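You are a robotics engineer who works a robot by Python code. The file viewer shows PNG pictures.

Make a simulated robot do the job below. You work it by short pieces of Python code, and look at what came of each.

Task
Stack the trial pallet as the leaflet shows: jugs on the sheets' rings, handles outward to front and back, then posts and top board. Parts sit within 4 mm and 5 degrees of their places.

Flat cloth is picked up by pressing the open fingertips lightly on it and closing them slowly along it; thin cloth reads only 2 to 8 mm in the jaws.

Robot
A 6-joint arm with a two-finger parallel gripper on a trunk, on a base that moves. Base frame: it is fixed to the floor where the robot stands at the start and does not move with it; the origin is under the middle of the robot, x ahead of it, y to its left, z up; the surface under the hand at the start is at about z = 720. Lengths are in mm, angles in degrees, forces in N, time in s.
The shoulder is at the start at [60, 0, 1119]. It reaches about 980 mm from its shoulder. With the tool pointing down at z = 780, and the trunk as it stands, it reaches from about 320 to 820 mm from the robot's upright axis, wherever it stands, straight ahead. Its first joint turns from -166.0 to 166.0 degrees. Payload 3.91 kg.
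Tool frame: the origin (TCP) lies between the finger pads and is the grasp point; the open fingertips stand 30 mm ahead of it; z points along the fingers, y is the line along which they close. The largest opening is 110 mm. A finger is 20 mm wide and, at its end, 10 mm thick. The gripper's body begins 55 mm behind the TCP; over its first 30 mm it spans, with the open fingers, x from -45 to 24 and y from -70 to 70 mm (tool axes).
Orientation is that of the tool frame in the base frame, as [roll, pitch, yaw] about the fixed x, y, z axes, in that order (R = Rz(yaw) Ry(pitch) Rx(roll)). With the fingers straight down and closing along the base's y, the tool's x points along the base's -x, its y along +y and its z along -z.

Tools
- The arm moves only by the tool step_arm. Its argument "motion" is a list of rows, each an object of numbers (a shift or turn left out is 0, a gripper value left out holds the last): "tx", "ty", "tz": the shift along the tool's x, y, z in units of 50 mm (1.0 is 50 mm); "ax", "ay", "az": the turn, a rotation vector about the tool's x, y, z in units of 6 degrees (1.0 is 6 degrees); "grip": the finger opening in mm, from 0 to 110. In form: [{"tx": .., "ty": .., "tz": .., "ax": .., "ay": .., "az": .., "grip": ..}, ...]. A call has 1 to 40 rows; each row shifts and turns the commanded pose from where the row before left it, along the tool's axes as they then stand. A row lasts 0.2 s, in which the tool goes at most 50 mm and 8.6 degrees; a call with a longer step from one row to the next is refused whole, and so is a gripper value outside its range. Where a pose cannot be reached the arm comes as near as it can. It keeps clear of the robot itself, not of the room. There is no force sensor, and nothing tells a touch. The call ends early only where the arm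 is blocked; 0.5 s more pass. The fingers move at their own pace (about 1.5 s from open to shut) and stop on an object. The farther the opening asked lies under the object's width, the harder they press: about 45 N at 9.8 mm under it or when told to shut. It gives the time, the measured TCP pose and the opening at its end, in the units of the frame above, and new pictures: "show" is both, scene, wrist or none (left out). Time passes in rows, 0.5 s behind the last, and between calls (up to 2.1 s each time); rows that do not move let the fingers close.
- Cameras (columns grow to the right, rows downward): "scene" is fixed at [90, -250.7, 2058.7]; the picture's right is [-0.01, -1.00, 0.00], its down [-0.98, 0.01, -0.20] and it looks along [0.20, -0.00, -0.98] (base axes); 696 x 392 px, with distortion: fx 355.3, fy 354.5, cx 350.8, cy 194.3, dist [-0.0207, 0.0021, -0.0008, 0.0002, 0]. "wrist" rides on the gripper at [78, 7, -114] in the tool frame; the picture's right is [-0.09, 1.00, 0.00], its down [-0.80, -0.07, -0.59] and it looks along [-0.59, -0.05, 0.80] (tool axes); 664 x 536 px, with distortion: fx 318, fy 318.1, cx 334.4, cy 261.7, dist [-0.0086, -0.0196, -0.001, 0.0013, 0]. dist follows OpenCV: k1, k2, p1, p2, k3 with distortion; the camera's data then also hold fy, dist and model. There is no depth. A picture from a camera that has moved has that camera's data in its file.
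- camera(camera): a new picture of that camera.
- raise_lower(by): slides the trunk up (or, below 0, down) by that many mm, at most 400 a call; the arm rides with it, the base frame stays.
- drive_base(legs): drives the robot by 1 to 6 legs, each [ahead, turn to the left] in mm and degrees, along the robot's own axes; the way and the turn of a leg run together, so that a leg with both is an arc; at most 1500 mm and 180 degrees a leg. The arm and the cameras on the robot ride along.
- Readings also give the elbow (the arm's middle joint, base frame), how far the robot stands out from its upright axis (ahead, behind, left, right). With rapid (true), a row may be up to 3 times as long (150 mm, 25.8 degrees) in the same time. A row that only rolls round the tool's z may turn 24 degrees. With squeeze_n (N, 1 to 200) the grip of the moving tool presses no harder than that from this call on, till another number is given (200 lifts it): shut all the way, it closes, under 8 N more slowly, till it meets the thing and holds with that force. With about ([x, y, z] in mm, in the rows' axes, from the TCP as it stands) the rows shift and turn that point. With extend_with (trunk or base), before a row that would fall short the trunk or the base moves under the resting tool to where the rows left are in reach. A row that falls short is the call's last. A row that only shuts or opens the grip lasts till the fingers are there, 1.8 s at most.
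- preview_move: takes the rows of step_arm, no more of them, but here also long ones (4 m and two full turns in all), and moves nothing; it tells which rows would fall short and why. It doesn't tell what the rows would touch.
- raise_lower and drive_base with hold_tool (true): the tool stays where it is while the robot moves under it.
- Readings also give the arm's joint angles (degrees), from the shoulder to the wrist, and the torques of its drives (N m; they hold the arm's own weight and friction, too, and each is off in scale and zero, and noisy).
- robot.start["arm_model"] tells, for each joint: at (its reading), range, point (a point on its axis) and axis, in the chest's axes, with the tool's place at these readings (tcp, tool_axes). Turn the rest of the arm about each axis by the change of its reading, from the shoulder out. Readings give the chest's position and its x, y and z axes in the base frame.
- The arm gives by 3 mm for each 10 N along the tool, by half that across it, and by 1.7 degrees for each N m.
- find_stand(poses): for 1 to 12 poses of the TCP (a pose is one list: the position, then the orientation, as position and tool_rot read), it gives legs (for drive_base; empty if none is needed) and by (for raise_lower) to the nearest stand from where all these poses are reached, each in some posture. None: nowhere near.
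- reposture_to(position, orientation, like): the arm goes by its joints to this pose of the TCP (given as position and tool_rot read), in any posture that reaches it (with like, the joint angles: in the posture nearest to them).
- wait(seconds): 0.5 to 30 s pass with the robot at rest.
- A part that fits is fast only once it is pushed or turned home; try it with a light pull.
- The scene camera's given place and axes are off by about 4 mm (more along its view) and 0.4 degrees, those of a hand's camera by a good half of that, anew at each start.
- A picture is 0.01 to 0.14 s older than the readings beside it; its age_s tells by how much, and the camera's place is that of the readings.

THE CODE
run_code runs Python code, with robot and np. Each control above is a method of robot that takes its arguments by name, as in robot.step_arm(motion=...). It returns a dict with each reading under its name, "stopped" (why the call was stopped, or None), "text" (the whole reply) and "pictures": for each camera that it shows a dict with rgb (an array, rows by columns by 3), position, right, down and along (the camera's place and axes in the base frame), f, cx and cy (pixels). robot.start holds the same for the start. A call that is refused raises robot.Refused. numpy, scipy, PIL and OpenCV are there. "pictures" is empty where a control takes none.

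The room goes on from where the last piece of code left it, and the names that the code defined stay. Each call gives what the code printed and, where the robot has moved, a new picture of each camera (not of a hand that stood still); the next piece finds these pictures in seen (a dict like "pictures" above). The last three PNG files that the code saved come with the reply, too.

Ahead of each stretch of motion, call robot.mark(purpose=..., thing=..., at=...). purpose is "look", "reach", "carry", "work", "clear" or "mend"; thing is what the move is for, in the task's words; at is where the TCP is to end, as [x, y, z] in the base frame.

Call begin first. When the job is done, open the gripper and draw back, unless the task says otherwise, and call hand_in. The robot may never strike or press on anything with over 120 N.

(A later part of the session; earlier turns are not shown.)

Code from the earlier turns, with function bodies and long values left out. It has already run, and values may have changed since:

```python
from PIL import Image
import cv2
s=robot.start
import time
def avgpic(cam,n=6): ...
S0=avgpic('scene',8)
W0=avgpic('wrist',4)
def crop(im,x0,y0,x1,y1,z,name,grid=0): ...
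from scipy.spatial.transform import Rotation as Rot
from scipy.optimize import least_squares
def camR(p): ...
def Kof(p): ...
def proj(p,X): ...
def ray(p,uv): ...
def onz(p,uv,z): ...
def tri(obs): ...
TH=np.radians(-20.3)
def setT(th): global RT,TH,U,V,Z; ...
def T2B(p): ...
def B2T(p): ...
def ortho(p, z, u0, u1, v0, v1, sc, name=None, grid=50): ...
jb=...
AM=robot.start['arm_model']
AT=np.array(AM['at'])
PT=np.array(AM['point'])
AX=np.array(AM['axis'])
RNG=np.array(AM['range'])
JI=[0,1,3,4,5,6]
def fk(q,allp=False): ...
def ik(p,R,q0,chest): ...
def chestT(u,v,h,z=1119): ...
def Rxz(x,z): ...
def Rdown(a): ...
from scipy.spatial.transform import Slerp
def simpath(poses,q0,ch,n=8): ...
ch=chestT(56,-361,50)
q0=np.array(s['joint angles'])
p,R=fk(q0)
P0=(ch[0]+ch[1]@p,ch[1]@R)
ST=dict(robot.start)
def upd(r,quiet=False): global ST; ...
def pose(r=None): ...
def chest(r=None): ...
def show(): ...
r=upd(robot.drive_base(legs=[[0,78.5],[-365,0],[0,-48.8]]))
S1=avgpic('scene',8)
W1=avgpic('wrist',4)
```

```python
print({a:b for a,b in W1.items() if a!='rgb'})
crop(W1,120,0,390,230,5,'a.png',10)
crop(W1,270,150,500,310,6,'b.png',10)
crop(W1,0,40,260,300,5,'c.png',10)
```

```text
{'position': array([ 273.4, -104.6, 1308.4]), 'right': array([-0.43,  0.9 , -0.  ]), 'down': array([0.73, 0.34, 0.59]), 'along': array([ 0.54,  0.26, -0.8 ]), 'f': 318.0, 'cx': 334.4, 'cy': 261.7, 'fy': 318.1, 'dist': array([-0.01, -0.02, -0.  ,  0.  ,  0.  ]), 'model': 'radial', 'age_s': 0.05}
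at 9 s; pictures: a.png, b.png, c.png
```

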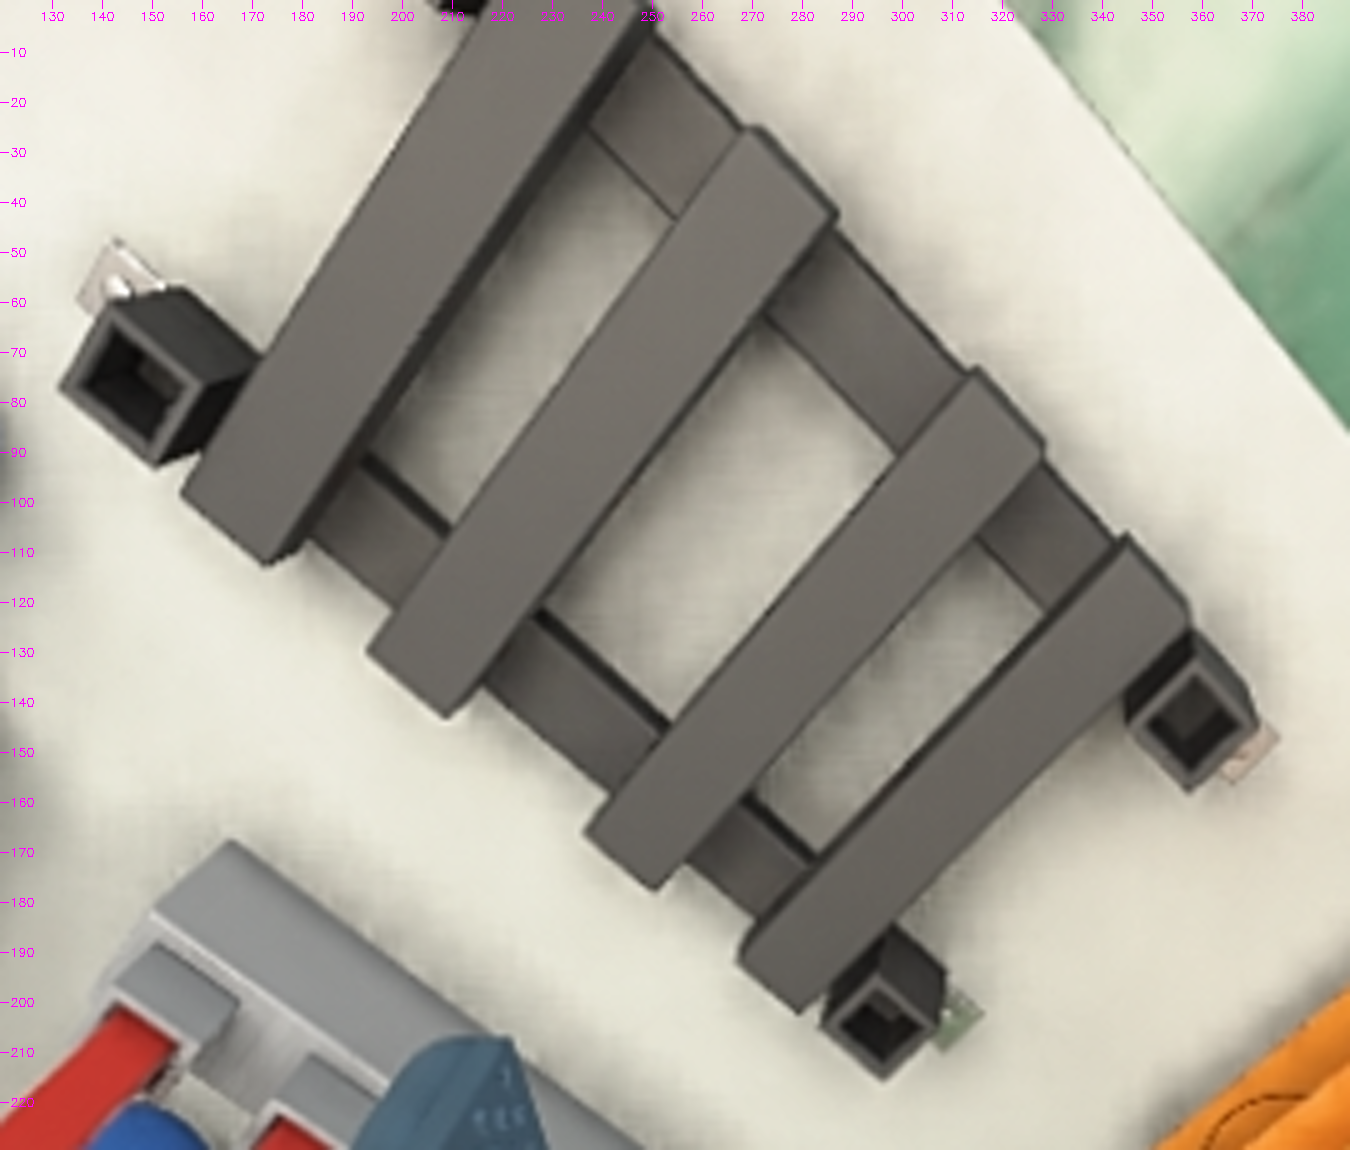

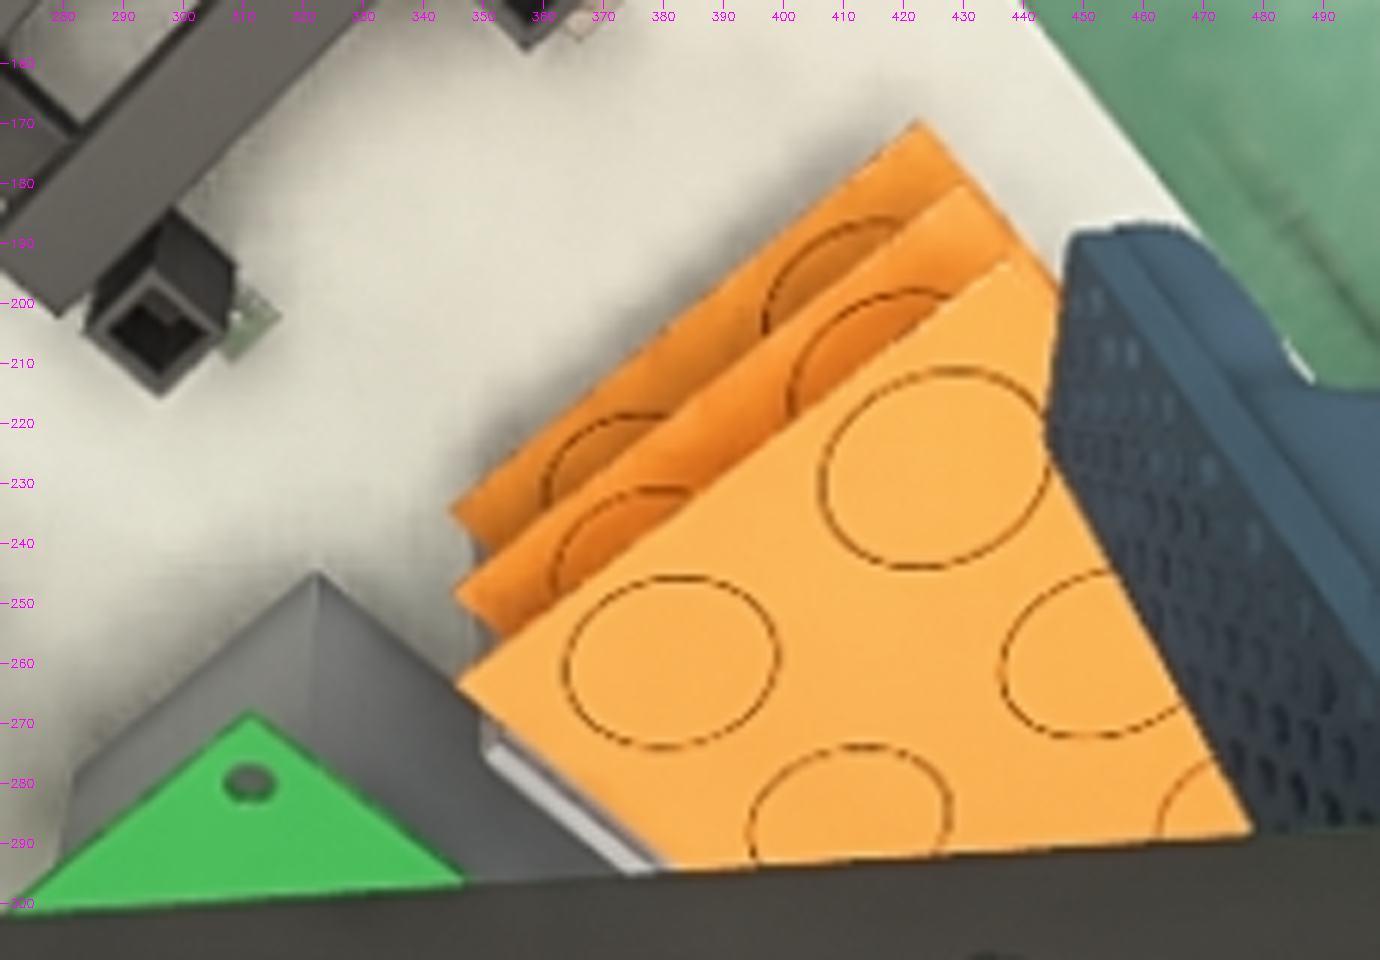

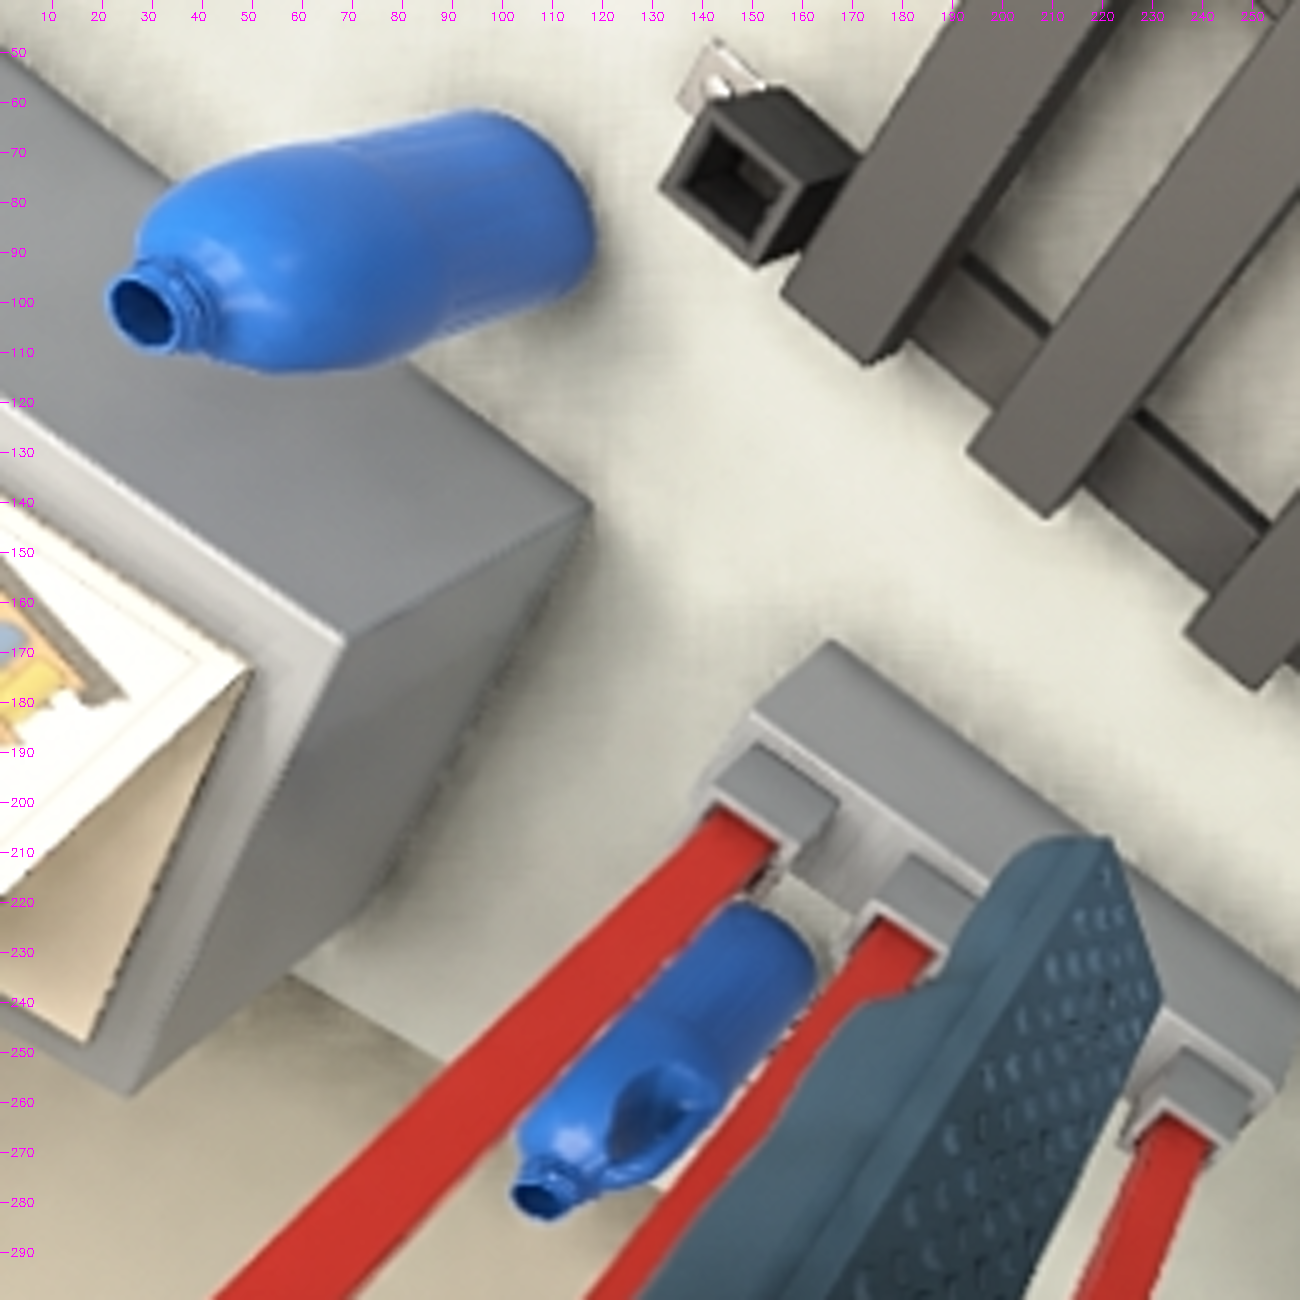

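```python
from scipy.ndimage import map_coordinates,gaussian_filter
print('slat',[B2T(tri([(W0,a),(W1,b)])[0]) for a,b in [((107.3,96.5),(155.7,98.1)),((127.5,101),(172.9,112.5)),((151.3,107.5),(192.9,129.5)),((171.5,112),(208.7,142.9)),((206.5,121.5),(236.7,166.1)),((225.8,126),(250.3,177.5)),((247.8,131.8),(267.3,192.1)),((267.3,136.3),(279.3,202.1))]])
for n,a,b in [('sockBR',(87,78),(146.2,77.3)),('sockBL',(281.8,128.3),(295.5,204)),('sockFL',(300,12),(357.5,142.5)),('top BR',(354.3,154.5),(345.5,263.7)),('mid BR',(353,144.5),(345.2,248.2)),('low BR',(351.3,135.3),(344.5,234.5)),('ringBR',(393.5,125.7),(381.5,260)),('ringFR',(422,45.5),(425.5,227.5)),('hole',(327,194.3),(311,280)),('rackR',(162,166.5),(165.8,167.3)),('stand',(115.5,162.5),(118,140.7))]:
    X,e=tri([(W0,a),(W1,b)]);print(n,B2T(X),e)
for n,uv in dict(s3fr=(269.9,25.1),s3fl=(286.1,42.5),s2fr=(314.7,74.5),s2fl=(328.5,89.5),s1fr=(344.9,108.1)).items():print(n,B2T(onz(W1,uv,772)))
for n,uv in dict(sockBR=[(131,76.5),(150.5,92.7),(161.5,76.5),(141.8,60)],inner=[(135.3,76),(149.8,88),(157,76.5),(142.5,64.5)]).items():print(n,B2T(onz(W1,uv,772)))
print('sheet',B2T(onz(W0,[(354.3,154.5),(511.5,197),(597.3,59.7)],882)),B2T(onz(W1,[(345.5,263.7),(437.8,192.5)],882)))
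print('rings',B2T(onz(W0,[(393.5,125.7),(452,143),(507.5,159.3),(422,45.5),(487.5,68.5),(548,90),(369.5,127),(417,123)],882)))
```

```text
slat [array([ 553.12, -136.38,  762.6 ]), array([ 553.07, -106.32,  761.16]), array([553.53, -69.65, 760.76]), array([553.3 , -38.99, 759.71]), array([552.14,  17.48, 762.03]), array([552.55,  47.32, 759.3 ]), array([549.35,  84.96, 767.47]), array([551.65, 115.18, 759.61])]
sockBR [ 529.91 -156.74  776.22] [array([-0.3,  0.5]), array([ 0.6, -0.3])]
sockBL [530.31 137.19 766.49] [array([-0.3,  0.5]), array([ 0.4, -0.2])]
sockFL [374.07 134.82 764.1 ] [array([ 0.1, -0.1]), array([-0.1,  0. ])]
top BR [510.86 248.99 863.92] [array([-0.3,  0.4]), array([ 0.4, -0.2])]
mid BR [511.06 249.8  814.9 ] [array([-0.1,  0.2]), array([ 0.1, -0.1])]
low BR [510.31 248.88 768.09] [array([-0.1,  0.2]), array([ 0.2, -0.1])]
ringBR [461.34 287.73 862.43] [array([-0.4,  0.5]), array([ 0.4, -0.1])]
ringFR [369.18 286.95 862.41] [array([-0.5,  0.6]), array([ 0.5, -0.1])]
hole [573.53 226.28 875.13] [array([-0.4,  0.5]), array([ 0.4, -0.2])]
rackR [669.44 -74.34 721.  ] [array([-0.2,  0.2]), array([ 0.3, -0.1])]
stand [ 684.52 -160.46  722.39] [array([-0.5,  0.7]), array([ 0.9, -0.4])]
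s3fr [353.1  -67.89 772.  ]
s3fl [352.55 -39.09 772.  ]
s2fr [352.46  16.24 772.  ]
s2fl [351.91  44.4  772.  ]
s1fr [351.93  80.44 772.  ]
sockBR [[ 547.91 -175.56  772.  ]
 [ 547.44 -143.58  772.  ]
 [ 515.53 -142.41  772.  ]
 [ 516.55 -174.04  772.  ]]
inner [[ 542.71 -171.15  772.  ]
 [ 542.22 -147.5   772.  ]
 [ 520.3  -147.26  772.  ]
 [ 521.15 -170.51  772.  ]]
sheet [[504.83 246.66 882.  ]
 [502.8  484.62 882.  ]
 [322.83 484.1  882.  ]] [[502.68 238.52 882.  ]
 [320.42 237.8  882.  ]]
rings [[457.03 283.52 882.  ]
 [456.71 365.02 882.  ]
 [455.97 447.47 882.  ]
 [368.92 282.81 882.  ]
 [368.8  365.03 882.  ]
 [368.17 447.36 882.  ]
 [466.55 254.78 882.  ]
 [446.14 310.85 882.  ]]
at 9 s; pictures: none, as the robot has not moved
```

```python
CT=dict(position=np.array([78,7,-114.]),right=np.array([-0.087,0.9962,0]),down=np.array([-0.8003,-0.070,-0.5954]),along=np.array([-0.5931,-0.0519,0.8034]),**{k:W0[k] for k in('f','fy','cx','cy','dist')})
def onplane(p,uv,ax,val):
    d=ray(p,uv);t=(val-p['position'][ax])/d[:,ax];return p['position']+d*t[:,None]
print('rail x=24',onplane(CT,[(118,310),(563,283),(78,380),(600,355),(589,305),(92,315)],0,24))
print('rail z=-55',onplane(CT,[(118,310),(563,283),(589,305),(92,315)],2,-55))
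print('white x=24',onplane(CT,[(10,490),(660,460),(75,385),(600,360)],0,24))
print('tips z=30',onplane(CT,[(221.5,206.5),(231.5,238.5),(447.5,188),(443.5,222),(209,207),(461,186.5)],2,30))
print('finger x=10',onplane(CT,[(221.5,206.5),(209,207),(190,228),(170,241),(125,308),(160,307),(447.5,188),(461,186.5),(470,190),(488,214),(502,215),(560,282),(517,285)],0,10))
crop(W0,0,170,664,536,2,'a.png',20)
print('table edge',B2T(onz(W1,[(320.5,0),(389,85),(439,150),(468,187)],720)),B2T(onz(W0,[(503,0),(595,39),(629,56)],720)))
```

```text
rail x=24 [[ 24.   -54.6  -55.46]
 [ 24.    57.52 -56.03]
 [ 24.   -51.94 -76.36]
 [ 24.    53.07 -76.78]
 [ 24.    58.98 -63.74]
 [ 24.   -61.15 -56.8 ]]
rail z=-55 [[ 23.58 -55.09 -55.  ]
 [ 23.04  58.41 -55.  ]
 [ 14.6   68.02 -55.  ]
 [ 22.3  -63.29 -55.  ]]
white x=24 [[ 24.   -51.74 -98.11]
 [ 24.    50.71 -96.12]
 [ 24.   -51.84 -77.56]
 [ 24.    52.37 -77.87]]
tips z=30 [[ 10.83 -55.63  30.  ]
 [ -8.13 -55.89  30.  ]
 [ 10.9   55.75  30.  ]
 [ -7.84  55.99  30.  ]
 [ 11.12 -61.99  30.  ]
 [ 11.12  62.13  30.  ]]
finger x=10 [[ 10.   -56.4   31.77]
 [ 10.   -63.14  32.41]
 [ 10.   -65.4   11.78]
 [ 10.   -70.54   1.52]
 [ 10.   -68.53 -39.51]
 [ 10.   -56.08 -40.04]
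 [ 10.    56.4   31.92]
 [ 10.    63.05  32.4 ]
 [ 10.    65.81  27.75]
 [ 10.    65.13   3.82]
 [ 10.    70.17   2.15]
 [ 10.    70.   -40.47]
 [ 10.    57.03 -40.48]]
table edge [[283.6  -42.   720.  ]
 [282.17 113.43 720.  ]
 [282.61 260.07 720.  ]
 [281.88 360.97 720.  ]] [[279.45 410.25 720.  ]
 [278.32 575.31 720.  ]
 [279.15 646.07 720.  ]]
at 9 s; pictures: a.png
```

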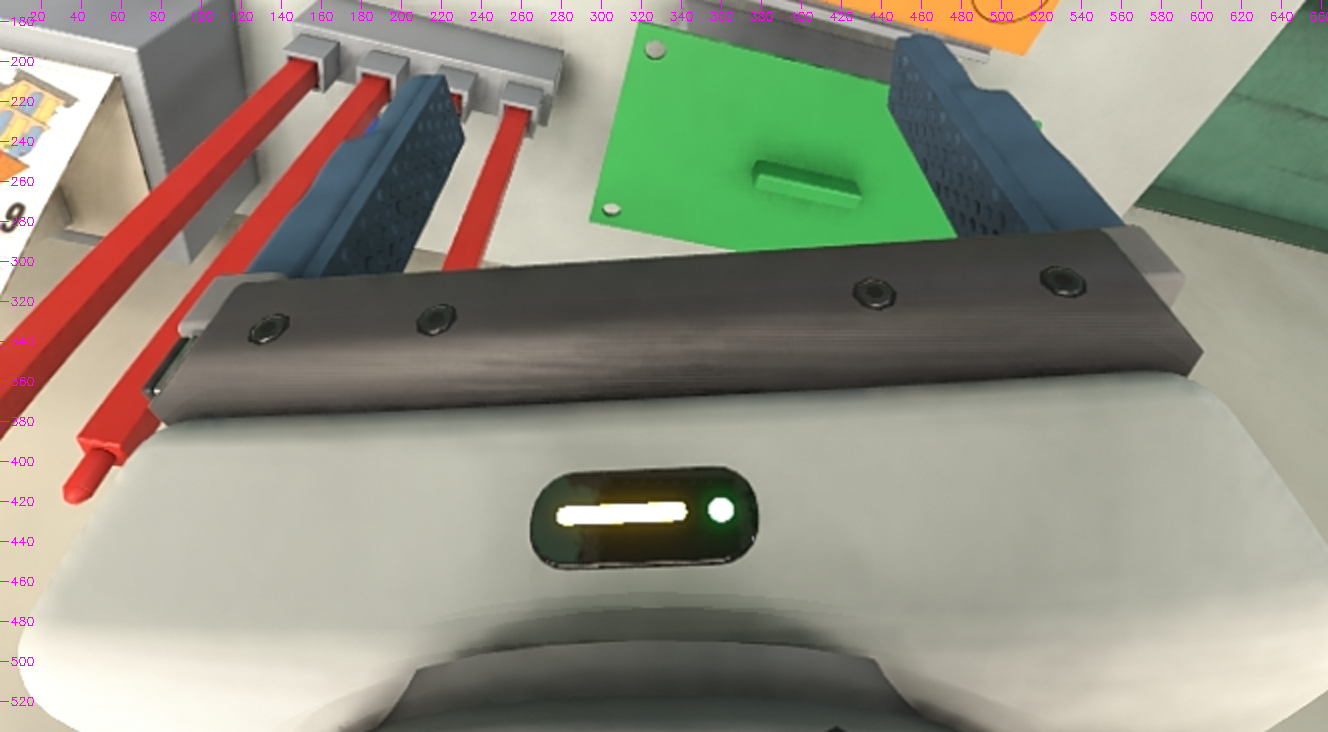

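```python
HE=np.zeros(6); SC=np.zeros(6)   # corrections in camera axes: shift mm, turn deg
def corr(p,*ds):
    R=camR(p);pos=np.array(p['position'],float)
    for d in ds:
        pos=pos+R.T@d[:3]; R=Rot.from_rotvec(np.radians(d[3:])).as_matrix().T@R
    q=dict(p);q['position']=pos;q['right'],q['down'],q['along']=R;return q
GM=np.zeros((536,664),np.uint8)
cv2.fillPoly(GM,[np.array([(0,536),(0,470),(60,380),(85,310),(105,300),(575,276),(600,300),(610,360),(664,430),(664,536)])],1)
def fingermask(g):
    m=GM.copy()
    for sg in(1,-1):
        for (z0,z1,th) in((0,34,12),(-56,5,17)):
            P=np.array([[x,sg*y,z] for x in(-11,13) for y in(g/2-1,g/2+th) for z in(z0,z1)])
            cv2.fillConvexPoly(m,cv2.convexHull(proj(CT,P).astype(np.int32)),1)
    return cv2.dilate(m,np.ones((5,5),np.uint8))
def frameT(u,v,z,yaw):
    R=RT@Rot.from_euler('z',yaw,degrees=True).as_matrix();return T2B([u,v,z]),R
def seg(a,b,n,m=0.08):
    a=np.array(a,float);b=np.array(b,float);t=np.linspace(m,1-m,n)[:,None];return a+(b-a)*t,np.tile((b-a)/np.linalg.norm(b-a),(n,1))
def rect(cu,cv_,hu,hv,z,nu,nv,m=0.15,sides='FBLR'):
    o=[]
    if 'F' in sides:o.append(seg([cu-hu,cv_+hv,z],[cu-hu,cv_-hv,z],nv,m))
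    if 'R' in sides:o.append(seg([cu-hu,cv_-hv,z],[cu+hu,cv_-hv,z],nu,m))
    if 'B' in sides:o.append(seg([cu+hu,cv_-hv,z],[cu+hu,cv_+hv,z],nv,m))
    if 'L' in sides:o.append(seg([cu+hu,cv_+hv,z],[cu-hu,cv_+hv,z],nu,m))
    return o
def circ(cu,cv_,r,z,n):
    a=np.arange(n)*2*np.pi/n;return [(np.c_[cu+r*np.cos(a),cv_+r*np.sin(a),np.full(n,z)],np.c_[-np.sin(a),np.cos(a),0*a])]
def place(L,fr):
    P=np.vstack([a for a,b in L]);T=np.vstack([b for a,b in L]);return P@fr[1].T+fr[0],T@fr[1].T
PAR=dict(pu=452.5,pv=-10.5,pz=761,pyaw=0.1,sL=99,a1=43,a2=110,sw=15,su=79,sv=147.5,so=16,si=11.5,sz=6,
         hu=94,hv=124,ru=46,rv=86,rr=32,
         s1u=415.5,s1v=373,s1z=863,s1yaw=0.1,s2u=416,s2v=373.5,s2z=815,s2yaw=0.1,s3u=416,s3v=373,s3z=768,s3yaw=0.1,
         bu=652,bv=374,bz=875,byaw=0.1,bhu=99,bhv=167.5,bhr=8)
def feat(name,P):
    if name in('slats','sockO','sockI'):
        fr=frameT(P['pu'],P['pv'],P['pz'],P['pyaw'])
        if name=='slats':L=sum([rect(0,c,P['sL'],P['sw'],0,14,4) for c in(-P['a2'],-P['a1'],P['a1'],P['a2'])],[])
        else:
            h=P['so' if name=='sockO' else 'si'];L=sum([rect(a*P['su'],b*P['sv'],h,h,P['sz'],4,4,0.25) for a in(1,-1) for b in(1,-1)],[])
        return place(L,fr)
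    if name[:4] in('ring','edge'):
        k=name[4:].split(':')[0];fr=frameT(P[k+'u'],P[k+'v'],P[k+'z'],P[k+'yaw'])
        if k+'pit' in P: fr=(fr[0],fr[1]@Rot.from_euler('xy',[P[k+'rol'],P[k+'pit']],degrees=True).as_matrix())
        if name[:4]=='ring':L=sum([circ(a*P['ru'],b*P['rv'],P['rr'],0,24) for a in(1,-1) for b in(1,0,-1)],[])
        else:L=rect(0,0,P['hu'],P['hv'],0,16,20,0.04,name.split(':')[1] if ':' in name else 'FBLR')
        return place(L,fr)
    if name in('board','holes'):
        fr=frameT(P['bu'],P['bv'],P['bz'],P['byaw'])
        L=rect(0,0,P['bhu'],P['bhv'],0,16,24,0.04) if name=='board' else sum([circ(a*P['su'],b*P['sv'],P['bhr'],0,8) for a in(1,-1) for b in(1,-1)],[])
        return place(L,fr)
def chan(p,name):
    im=p['rgb'].astype(float)
    if name[:4]=='edge':return im[...,0]-im[...,2]
    if name in('board','holes'):return im[...,1]-im[...,0]
    if name[:4]=='ring':return im[...,0]
    return im.mean(-1)
def detect(p,mask,name,X,T,w):
    uv=proj(p,X);t=proj(p,X+T*0.5)-uv;t/=np.linalg.norm(t,axis=1)[:,None]+1e-9;n=np.c_[-t[:,1],t[:,0]]
    H,Wd=p['rgb'].shape[:2];I=gaussian_filter(chan(p,name),0.5)
    s_=np.arange(-w-2,w+2.01,0.125);ok=(uv[:,0]>4)&(uv[:,0]<Wd-5)&(uv[:,1]>4)&(uv[:,1]<H-5)
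    if mask is not None: ok&=mask[np.clip(uv[:,1].astype(int),0,H-1),np.clip(uv[:,0].astype(int),0,Wd-1)]==0
    prof=0
    for dt in(-1,0,1):
        q=uv[:,None]+n[:,None]*s_[None,:,None]+t[:,None]*dt;prof=prof+map_coordinates(I,[q[...,1],q[...,0]],order=3,mode='nearest')/3
    if name[:4]=='ring': sc=(prof[:,:-32]+prof[:,32:])/2-prof[:,16:-16]; thr=6 if H>400 else 3
    else: sc=np.abs(prof[:,20:-12]-prof[:,12:-20]); thr=25 if name[:4]=='edge' else 8
    i=sc.argmax(1);ok&=(i>0)&(i<sc.shape[1]-1)&(sc.max(1)>thr)
    off=s_[16:-16][i];return np.where(ok)[0],(uv+n*off[:,None])[ok],n[ok]
VIEWS={}
def addview(k,p,feats,grip=None,mask=None):
    w=p['rgb'].shape[0]>400
    m=fingermask(grip if grip is not None else ST['grip_width']) if w else np.zeros(p['rgb'].shape[:2],np.uint8)
    if mask is not None: cv2.fillPoly(m,[np.array(mask,np.int32)],1)
    VIEWS[k]=dict(p=p,w=w,f=list(feats),m=m,d=np.zeros(6))
def cam(k):
    v=VIEWS[k];return corr(v['p'],HE,v['d']) if v['w'] else corr(v['p'],SC)
EXTRA=[]
def fit(free,views=None,ws=(3,2,1.2),he=True,sc=True,verbose=True,prior={},pv=True):
    global HE,SC
    views=views or list(VIEWS);wv=[k for k in views if VIEWS[k]['w']] if pv else []
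    for w in ws:
        obs=[]
        for k in views:
            for f in VIEWS[k]['f']:
                X,T=feat(f,PAR);i,uv,n=detect(cam(k),VIEWS[k]['m'],f,X,T,w if VIEWS[k]['w'] else max(1,w*0.7))
                if len(i):obs.append((k,f,i,uv,n))
        x0=np.r_[[PAR[f] for f in free],HE,SC,np.concatenate([VIEWS[k]['d'] for k in wv]+[np.zeros(0)])];nf=len(free)
        def res(x,split=False):
            P=dict(PAR);P.update(zip(free,x[:nf]));h=x[nf:nf+6] if he else HE;s_=x[nf+6:nf+12] if sc else SC
            D={k:x[nf+12+6*j:nf+18+6*j] for j,k in enumerate(wv)}
            C={k:(corr(VIEWS[k]['p'],h,D.get(k,VIEWS[k]['d'])) if VIEWS[k]['w'] else corr(VIEWS[k]['p'],s_)) for k in views};F={}
            r=[]
            for k,f,i,uv,n in obs:
                if f not in F:F[f]=feat(f,P)[0]
                r.append(((proj(C[k],F[f][i])-uv)*n).sum(1))
            if split:return r
            r=np.concatenate(r);r=np.sign(r)*np.sqrt(0.09*np.log1p(r*r/0.09))/0.7
            pr=[(x[nf:nf+6]-(0 if he else HE))/np.r_[[2]*3,[.25]*3],(x[nf+6:nf+12]-(0 if sc else SC))/np.r_[4,4,8,[.4]*3]]+[d/np.r_[[1.]*3,[.08]*3] for d in D.values()]
            pr.append([(P[a]-m)/sg for a,(m,sg) in prior.items()]);pr.append((x[:nf]-x0[:nf])/100)
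            if he: pr+=[e(h) for e in EXTRA]
            return np.concatenate([r]+pr)
        r=least_squares(res,x0,method='lm',max_nfev=25*len(x0));x=r.x
        PAR.update(zip(free,x[:nf]))
        if he:HE=x[nf:nf+6]
        if sc:SC=x[nf+6:nf+12]
        for j,k in enumerate(wv):VIEWS[k]['d']=x[nf+12+6*j:nf+18+6*j]
    if verbose:
        sd=np.sqrt(np.diag(np.linalg.inv(r.jac.T@r.jac)))
        print(' '.join('%s=%.2f(%.2f)'%(f,PAR[f],e) for f,e in zip(free,sd)));print('HE',HE,sd[nf:nf+6],'SC',SC)
        for k in wv:print(k,VIEWS[k]['d'])
        print([(k,f,len(i),round(float(np.median(np.abs(e))),2)) for (k,f,i,_,_),e in zip(obs,res(x,True))])
def overlay(k,box,z,name,feats=None,extra=None):
    p=cam(k) if isinstance(k,str) else k;x0,y0,x1,y1=box;c=crop(p,x0,y0,x1,y1,z,name,20)
    pts=[feat(f,PAR)[0] for f in (feats if feats is not None else VIEWS[k]['f'])]+([np.asarray(extra).reshape(-1,3)] if extra is not None else [])
    for X in pts:
        for a in proj(p,X):cv2.circle(c,(int((a[0]-x0+.5)*z),int((a[1]-y0+.5)*z)),1,(255,0,255),-1)
    Image.fromarray(c).save(name)
addview('W0',W0,['slats','sockO','sockI','rings1','edges1:FBL','board','holes'],110)
addview('W1',W1,['slats','sockO','sockI','rings1','edges1:B','edges3:R','board','holes'],110)
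addview('S0',S0,['slats'])
addview('S1',S1,['rings1','board','edges1:BL'],mask=[(232,130),(240,112),(268,110),(310,160),(260,200),(244,175)])
overlay('W0',(60,0,620,310),2.4,'a.png');overlay('W1',(120,0,500,310),3.5,'b.png');overlay('S1',(170,40,390,230),6,'c.png',['slats','rings1','board','edges1','holes'])
```

```text
at 9 s; pictures: a.png, b.png, c.png
```

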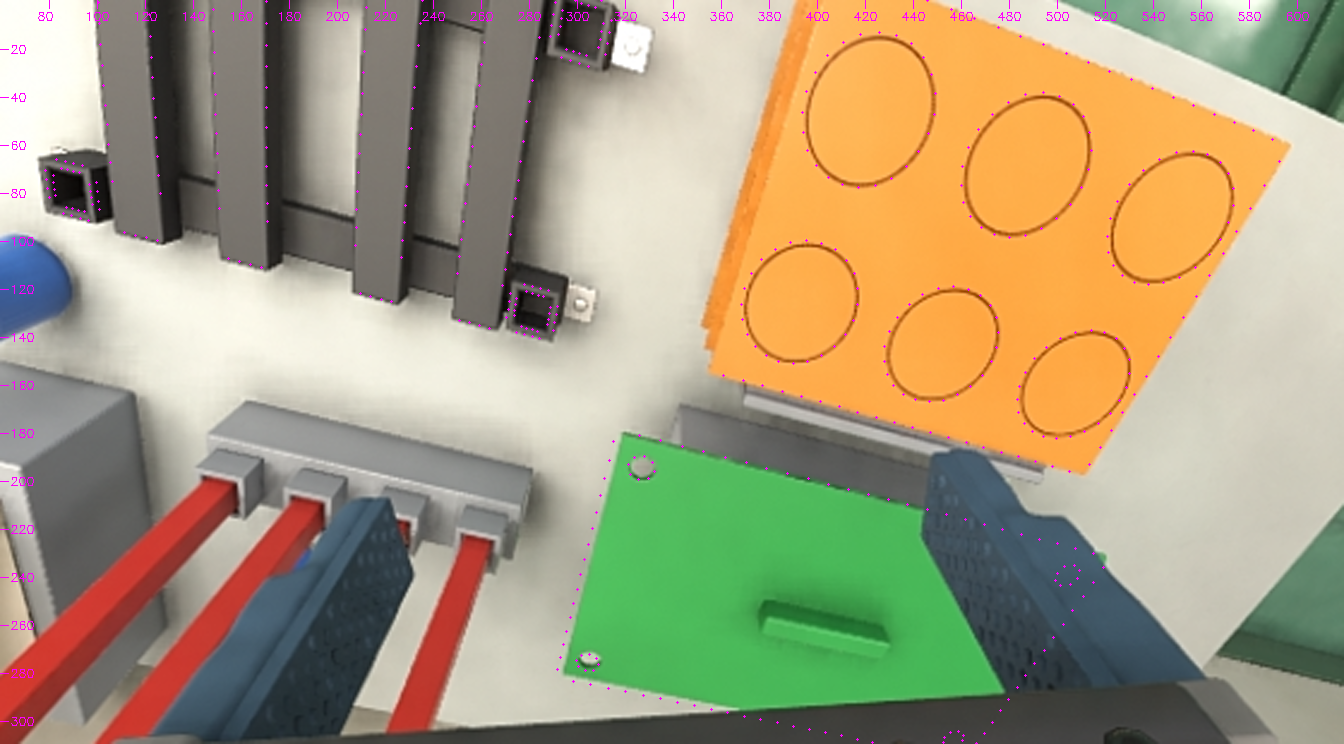

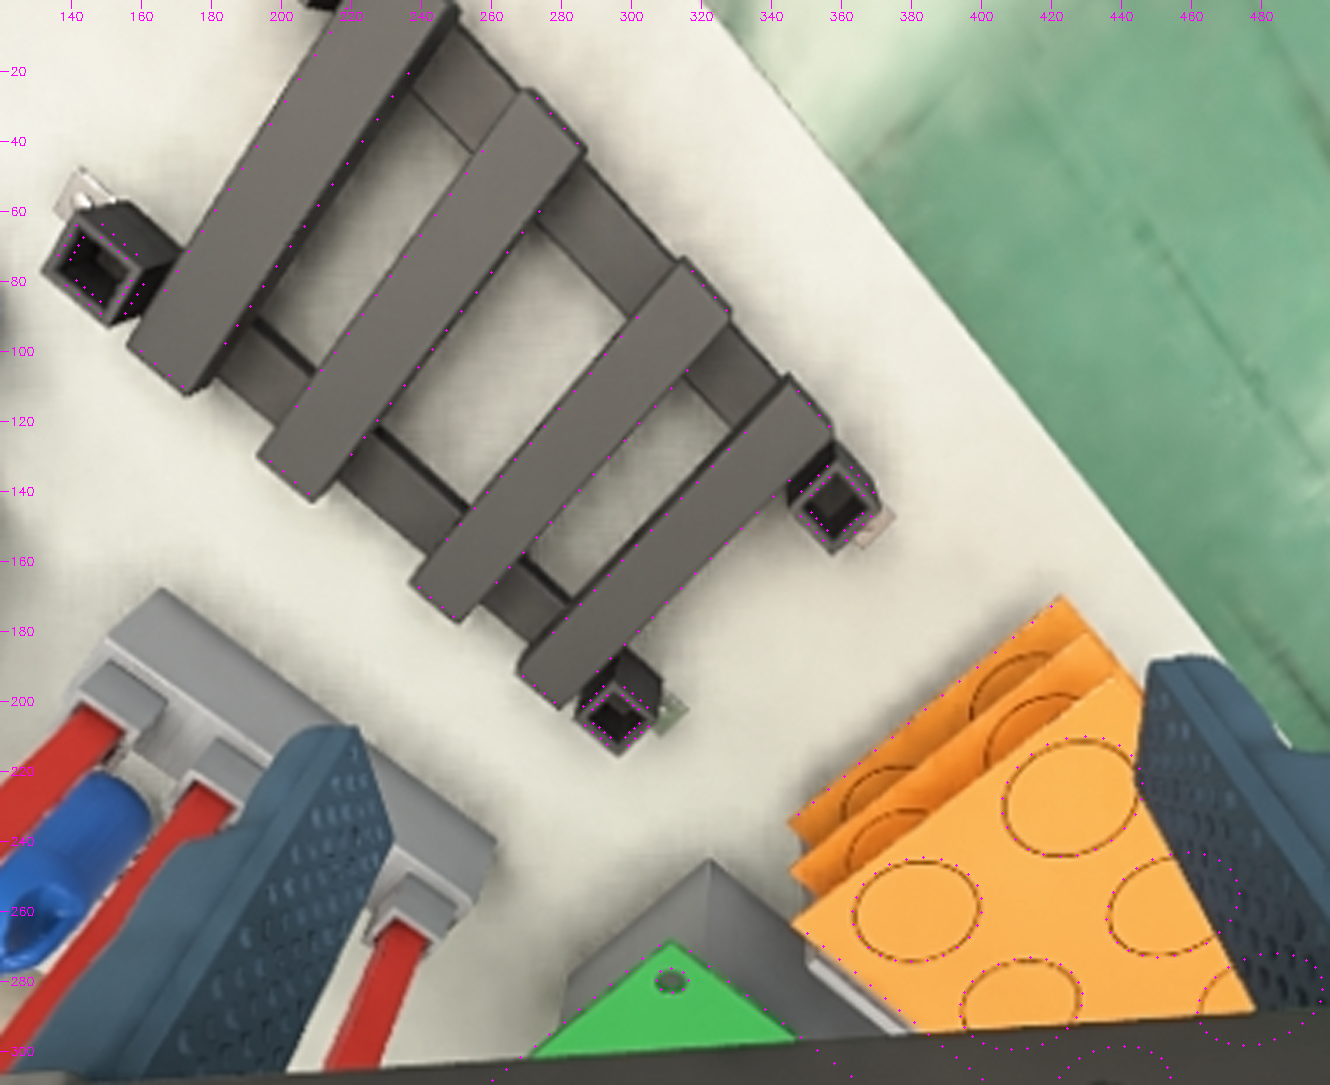

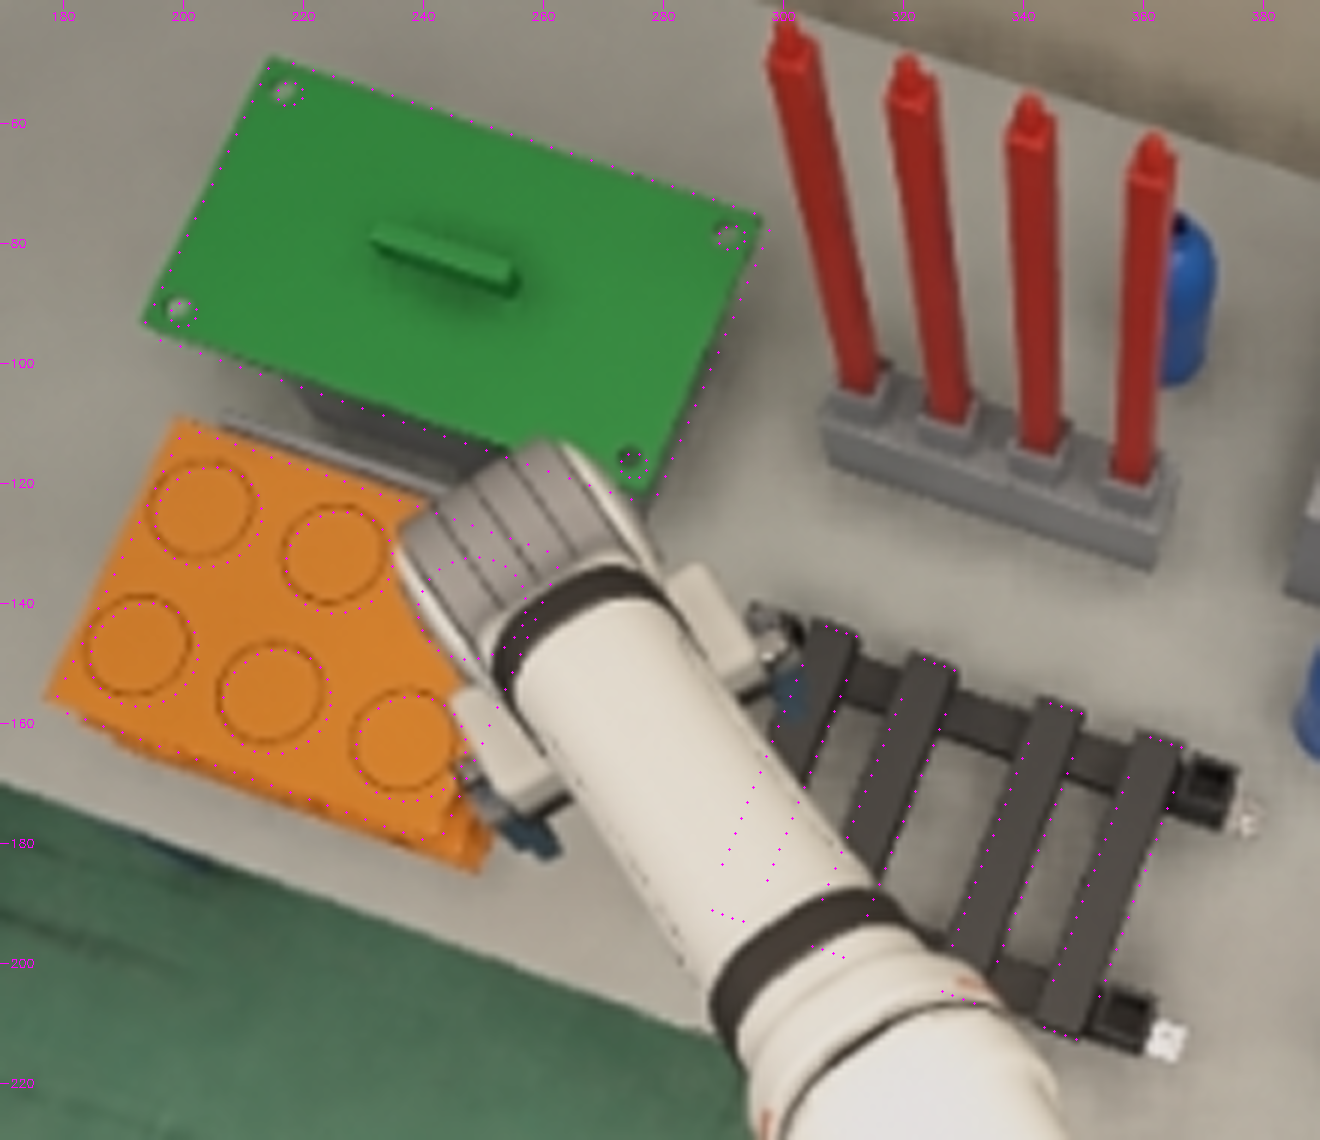

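```python
PAR['sz']=10
t0=time.time()
VIEWS['W1']['f'].remove('edges3:R')
FREE='pu pv pz pyaw sL a1 a2 sw su sv so si sz hu hv ru rv rr s1u s1v s1z s1yaw bu bv bz byaw bhu bhv bhr'.split()
fit(FREE,ws=(2.5,1.5,1.2));print(time.time()-t0)
overlay('W0',(60,0,620,310),2.4,'a.png');overlay('W1',(120,0,500,310),3.5,'b.png')
for n,a,b in [('top BR',(354.3,154.5),(345.5,263.7)),('mid BR',(353,144.5),(345.2,248.2)),('low BR',(351.3,135.3),(344.5,234.5)),('rackR',(162,166.5),(165.8,167.3)),('stand',(115.5,162.5),(118,140.7))]:
    X,e=tri([(cam('W0'),a),(cam('W1'),b)]);print(n,B2T(X),e)
print('table edge',B2T(onz(cam('W1'),[(320.5,0),(389,85),(439,150),(468,187)],720)),B2T(onz(cam('W0'),[(503,0),(595,39),(629,56)],720)))
```

```text
pu=452.76(2.06) pv=-11.25(1.95) pz=766.03(4.59) pyaw=0.40(0.21) sL=100.87(0.71) a1=43.01(0.32) a2=109.79(0.76) sw=15.35(0.14) su=79.42(0.61) sv=147.89(1.02) so=15.77(0.18) si=11.43(0.21) sz=7.66(0.66) hu=94.65(0.70) hv=124.51(0.96) ru=45.92(0.34) rv=85.79(0.64) rr=30.38(0.23) s1u=417.31(2.27) s1v=373.34(3.04) s1z=863.36(4.04) s1yaw=0.31(0.21) bu=652.61(2.80) bv=375.23(3.11) bz=873.36(4.09) byaw=0.34(0.25) bhu=96.63(0.73) bhv=165.28(1.18) bhr=7.17(0.50)
HE [ 0.16  0.36  0.3  -0.1  -0.11 -0.02] [1.81 1.84 1.86 0.14 0.15 0.18] SC [ 0.1   0.24 -0.62 -0.04  0.22 -0.29]
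W0 [-0.16  0.37 -0.29 -0.02 -0.02 -0.01]
W1 [ 0.2  -0.28  0.36  0.01  0.01  0.  ]
[('W0', 'slats', 108, 0.1), ('W0', 'sockO', 40, 0.2), ('W0', 'sockI', 39, 0.3), ('W0', 'rings1', 144, 0.06), ('W0', 'edges1:FBL', 45, 0.07), ('W0', 'board', 33, 0.09), ('W0', 'holes', 16, 0.46), ('W1', 'slats', 138, 0.16), ('W1', 'sockO', 45, 0.12), ('W1', 'sockI', 37, 0.33), ('W1', 'rings1', 62, 0.06), ('W1', 'edges1:B', 5, 0.18), ('W1', 'board', 10, 0.08), ('W1', 'holes', 8, 0.55), ('S0', 'slats', 111, 0.15), ('S1', 'rings1', 109, 0.01), ('S1', 'board', 72, 0.1), ('S1', 'edges1:BL', 28, 0.1)]
90.32603192329407
top BR [511.95 248.48 865.25] [array([-0.1,  0.1]), array([ 0.1, -0. ])]
mid BR [512.2  249.2  816.53] [array([ 0.1, -0.1]), array([-0.1,  0. ])]
low BR [511.51 248.2  770.02] [array([ 0.1, -0.1]), array([-0.1,  0. ])]
rackR [669.55 -74.   724.5 ] [array([ 0.1, -0.1]), array([-0.1,  0. ])]
stand [ 684.44 -159.71  726.07] [array([-0.3,  0.4]), array([ 0.5, -0.2])]
table edge [[284.96 -41.4  720.  ]
 [283.65 113.89 720.  ]
 [284.2  260.41 720.  ]
 [283.55 361.22 720.  ]] [[281.76 409.58 720.  ]
 [280.81 574.44 720.  ]
 [281.72 645.07 720.  ]]
at 9 s; pictures: a.png, b.png
```

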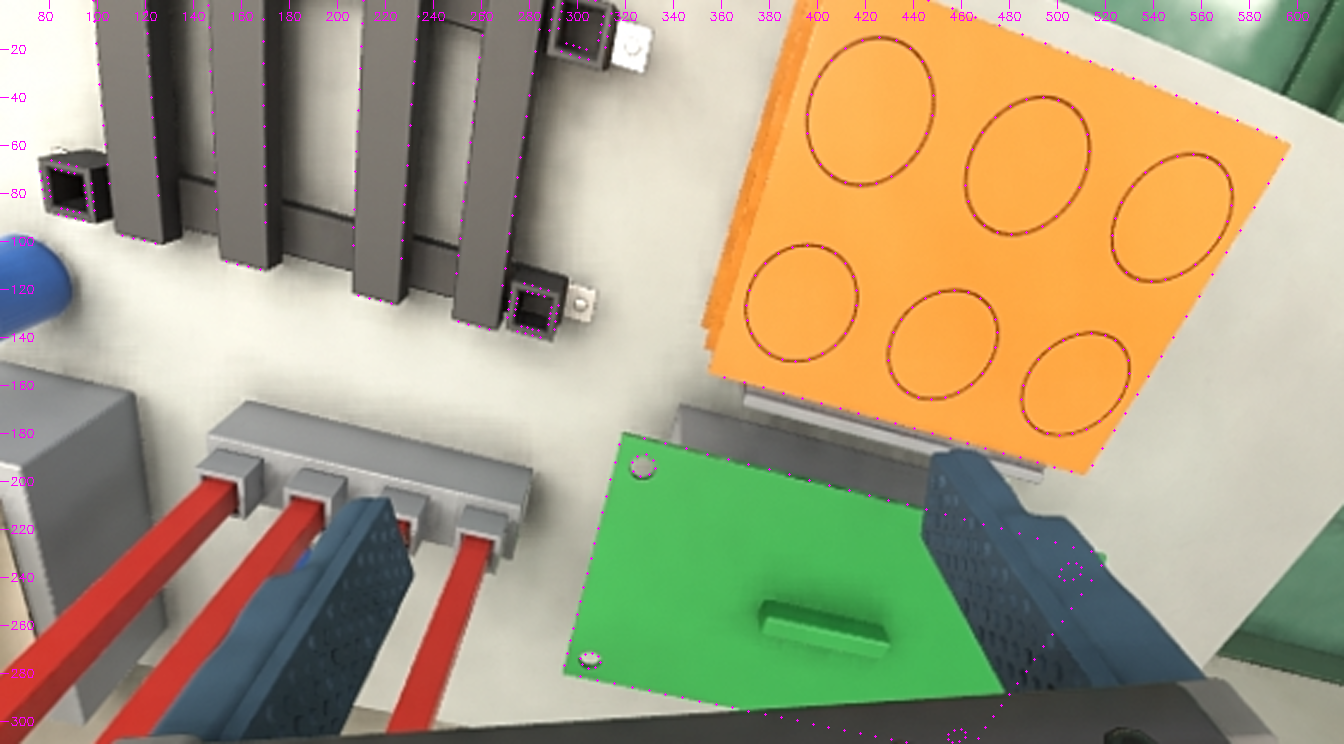

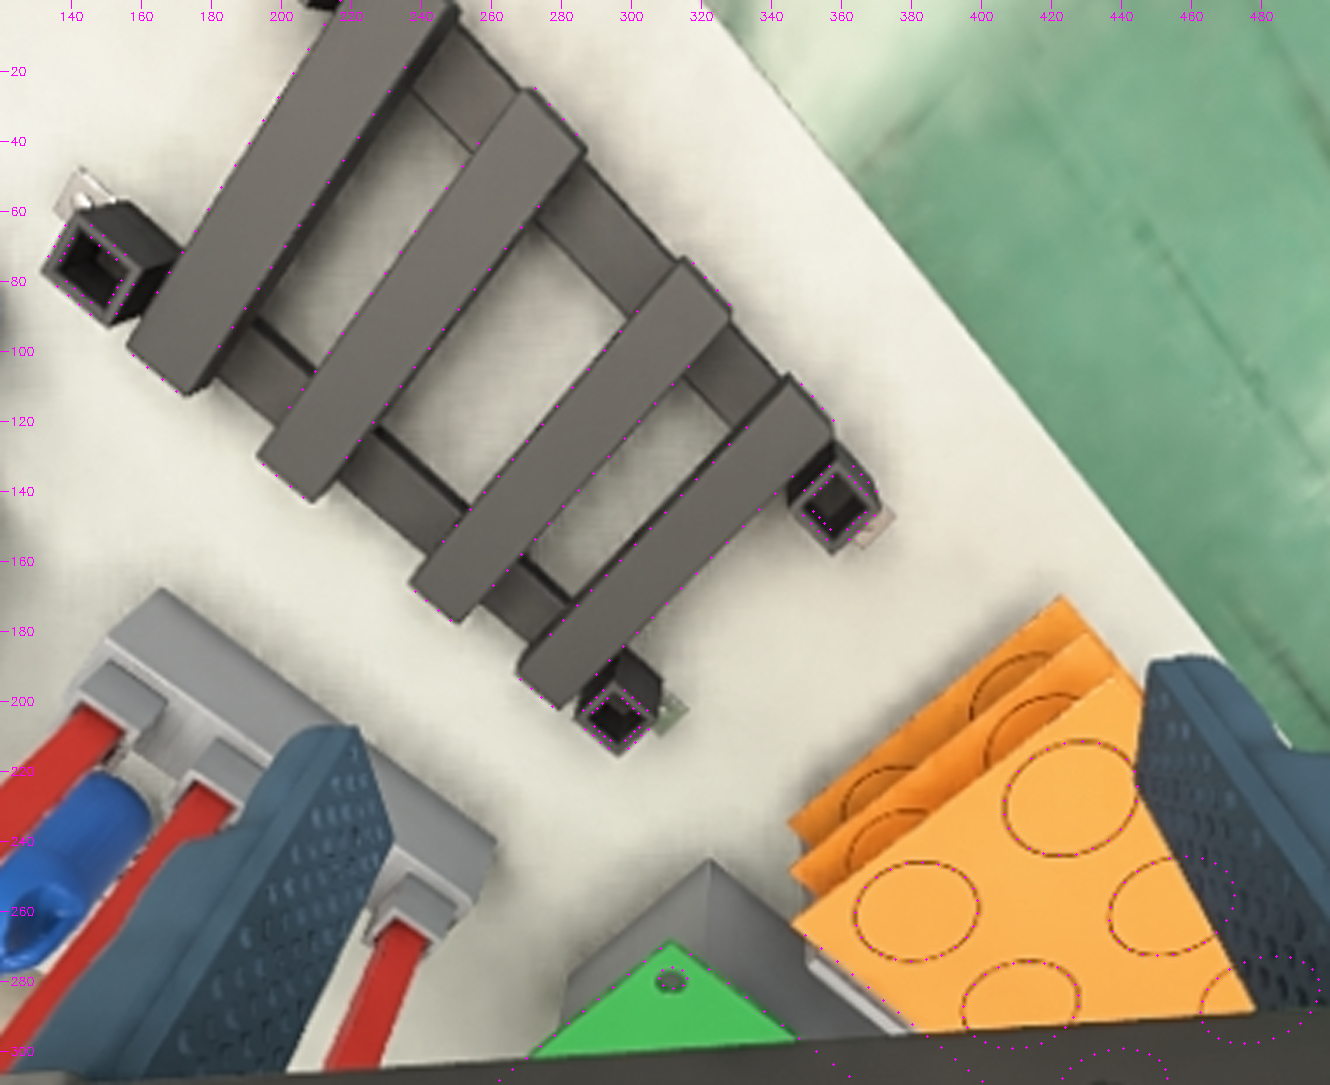

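```python
try:
    import threadpoolctl;threadpoolctl.threadpool_limits(1)
except Exception as e:print(e)
CMD=list(pose());GRIP=110.;LOG=[]
def plan(wps,v=45,w=8.0,blend=30,acc=20,start=None,vend=None):
    # wps: (p,R[,grip]); returns list of (p,R,grip)
    st=start or CMD
    P=[st[0]]+[np.array(a[0],float) for a in wps];Rs=[st[1]]+[a[1] for a in wps]
    G=[None]+[(a[2] if len(a)>2 else None) for a in wps]
    L=[max(np.linalg.norm(P[i+1]-P[i]),np.degrees(Rot.from_matrix(Rs[i].T@Rs[i+1]).magnitude())*v/w,1e-3) for i in range(len(wps))]
    S=np.r_[0,np.cumsum(L)];sl=Slerp(S,Rot.from_matrix(Rs));P=np.array(P)
    def at(s_):
        b=min(blend,s_,S[-1]-s_);ss=np.clip(s_+np.linspace(-b,b,9),0,S[-1])
        return np.array([np.interp(ss,S,P[:,k]).mean() for k in range(3)]),sl(ss).mean().as_matrix()
    n=1
    while True:
        i=np.arange(n);sp=np.minimum(np.minimum(v,acc*(i+0.7)),(vend or acc*0.6)+acc*(n-1-i))
        if sp.sum()>=S[-1]:break
        n+=1
    ss=np.minimum(np.cumsum(sp)*S[-1]/sp.sum(),S[-1]);ss[-1]=S[-1];out=[];sp0=0
    for s_ in ss:
        k=min(np.searchsorted(S,sp0,side='right'),len(wps));out.append(at(s_)+(G[k],));sp0=s_
    return out
def torows(path,start=None):
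    p,R=start or CMD;rows=[]
    for q,Q,g in path:
        t=R.T@(q-p)/50;a=np.degrees(Rot.from_matrix(R.T@Q).as_rotvec())/6
        row=dict(zip(('tx','ty','tz','ax','ay','az'),map(float,np.r_[t,a])))
        if g is not None:row['grip']=float(g)
        rows.append(row);p,R=q,Q
    return rows
def run(path,quiet=False,**kw):
    global CMD,GRIP
    for i in range(0,len(path),40):
        part=path[i:i+40];r=robot.step_arm(motion=torows(part),**kw);upd(r,True)
        p,R=pose();CMD=[part[-1][0],part[-1][1]]
        e=B2T(p-CMD[0]);er=B2T(np.degrees(Rot.from_matrix(R@CMD[1].T).as_rotvec()));LOG.append((ST['time_s'],CMD[0],CMD[1],e,er,r))
        if not quiet: print('  rows',len(part),'t',ST['time_s'],'TCP',B2T(p),'read-cmd',e,er,'grip',ST['grip_width'],'q',np.round(ST['joint angles']).astype(int)[JI],'cz',ST['chest position'][2])
        if r['stopped']: print('STOPPED',r['text']);CMD=[p,R];raise RuntimeError('stopped')
    return r
def go(wps,v=45,w=8.0,blend=30,acc=20,vend=None,**kw): return run(plan(wps,v,w,blend,acc,None,vend),**kw)
def check(path,q0=None,ch=None,every=1):
    q=np.array(q0 if q0 is not None else ST['joint angles'],float);ch=ch or chest();Q=[];E=0
    for p,R,_ in path[::every]:q,e=ik(p,R,q,ch);Q.append(q);E=max(E,e)
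    Q=np.array(Q)[:,JI];ok=(Q>=RNG[JI,0]).all() and (Q<=RNG[JI,1]).all() and E<1
    print('check',ok,'rows',len(path),'min',Q.min(0).round(),'max',Q.max(0).round(),'end',Q[-1].round(),'maxstep',np.abs(np.diff(Q,axis=0)).max(0).round() if len(Q)>1 else '',round(E,1));return ok,q
def RH(yaw=0,pitch=0):  # level hand, camera to the right; pitch>0 = nose down
    return Rot.from_euler('z',yaw,degrees=True).as_matrix()@Rot.from_rotvec(V*np.radians(pitch)).as_matrix()@Rxz(-V,U)
def pic(c='wrist',n=3):return avgpic(c,n)
path=plan([(T2B([255,373,965]),RH(0.3),28)])
check(path);print(robot.preview_move(motion=torows(path))['text'])
```

```text
No module named 'threadpoolctl'
check True rows 15 min [-43.   8.  62. -87.  60.   7.] max [ -6.  73. 107.  -2.  93.  52.] end [-43.  73.  62. -87.  93.  45.] maxstep [5. 7. 7. 8. 4. 7.] 0.0
every row is in reach
at 9 s; pictures: scene, wrist
```

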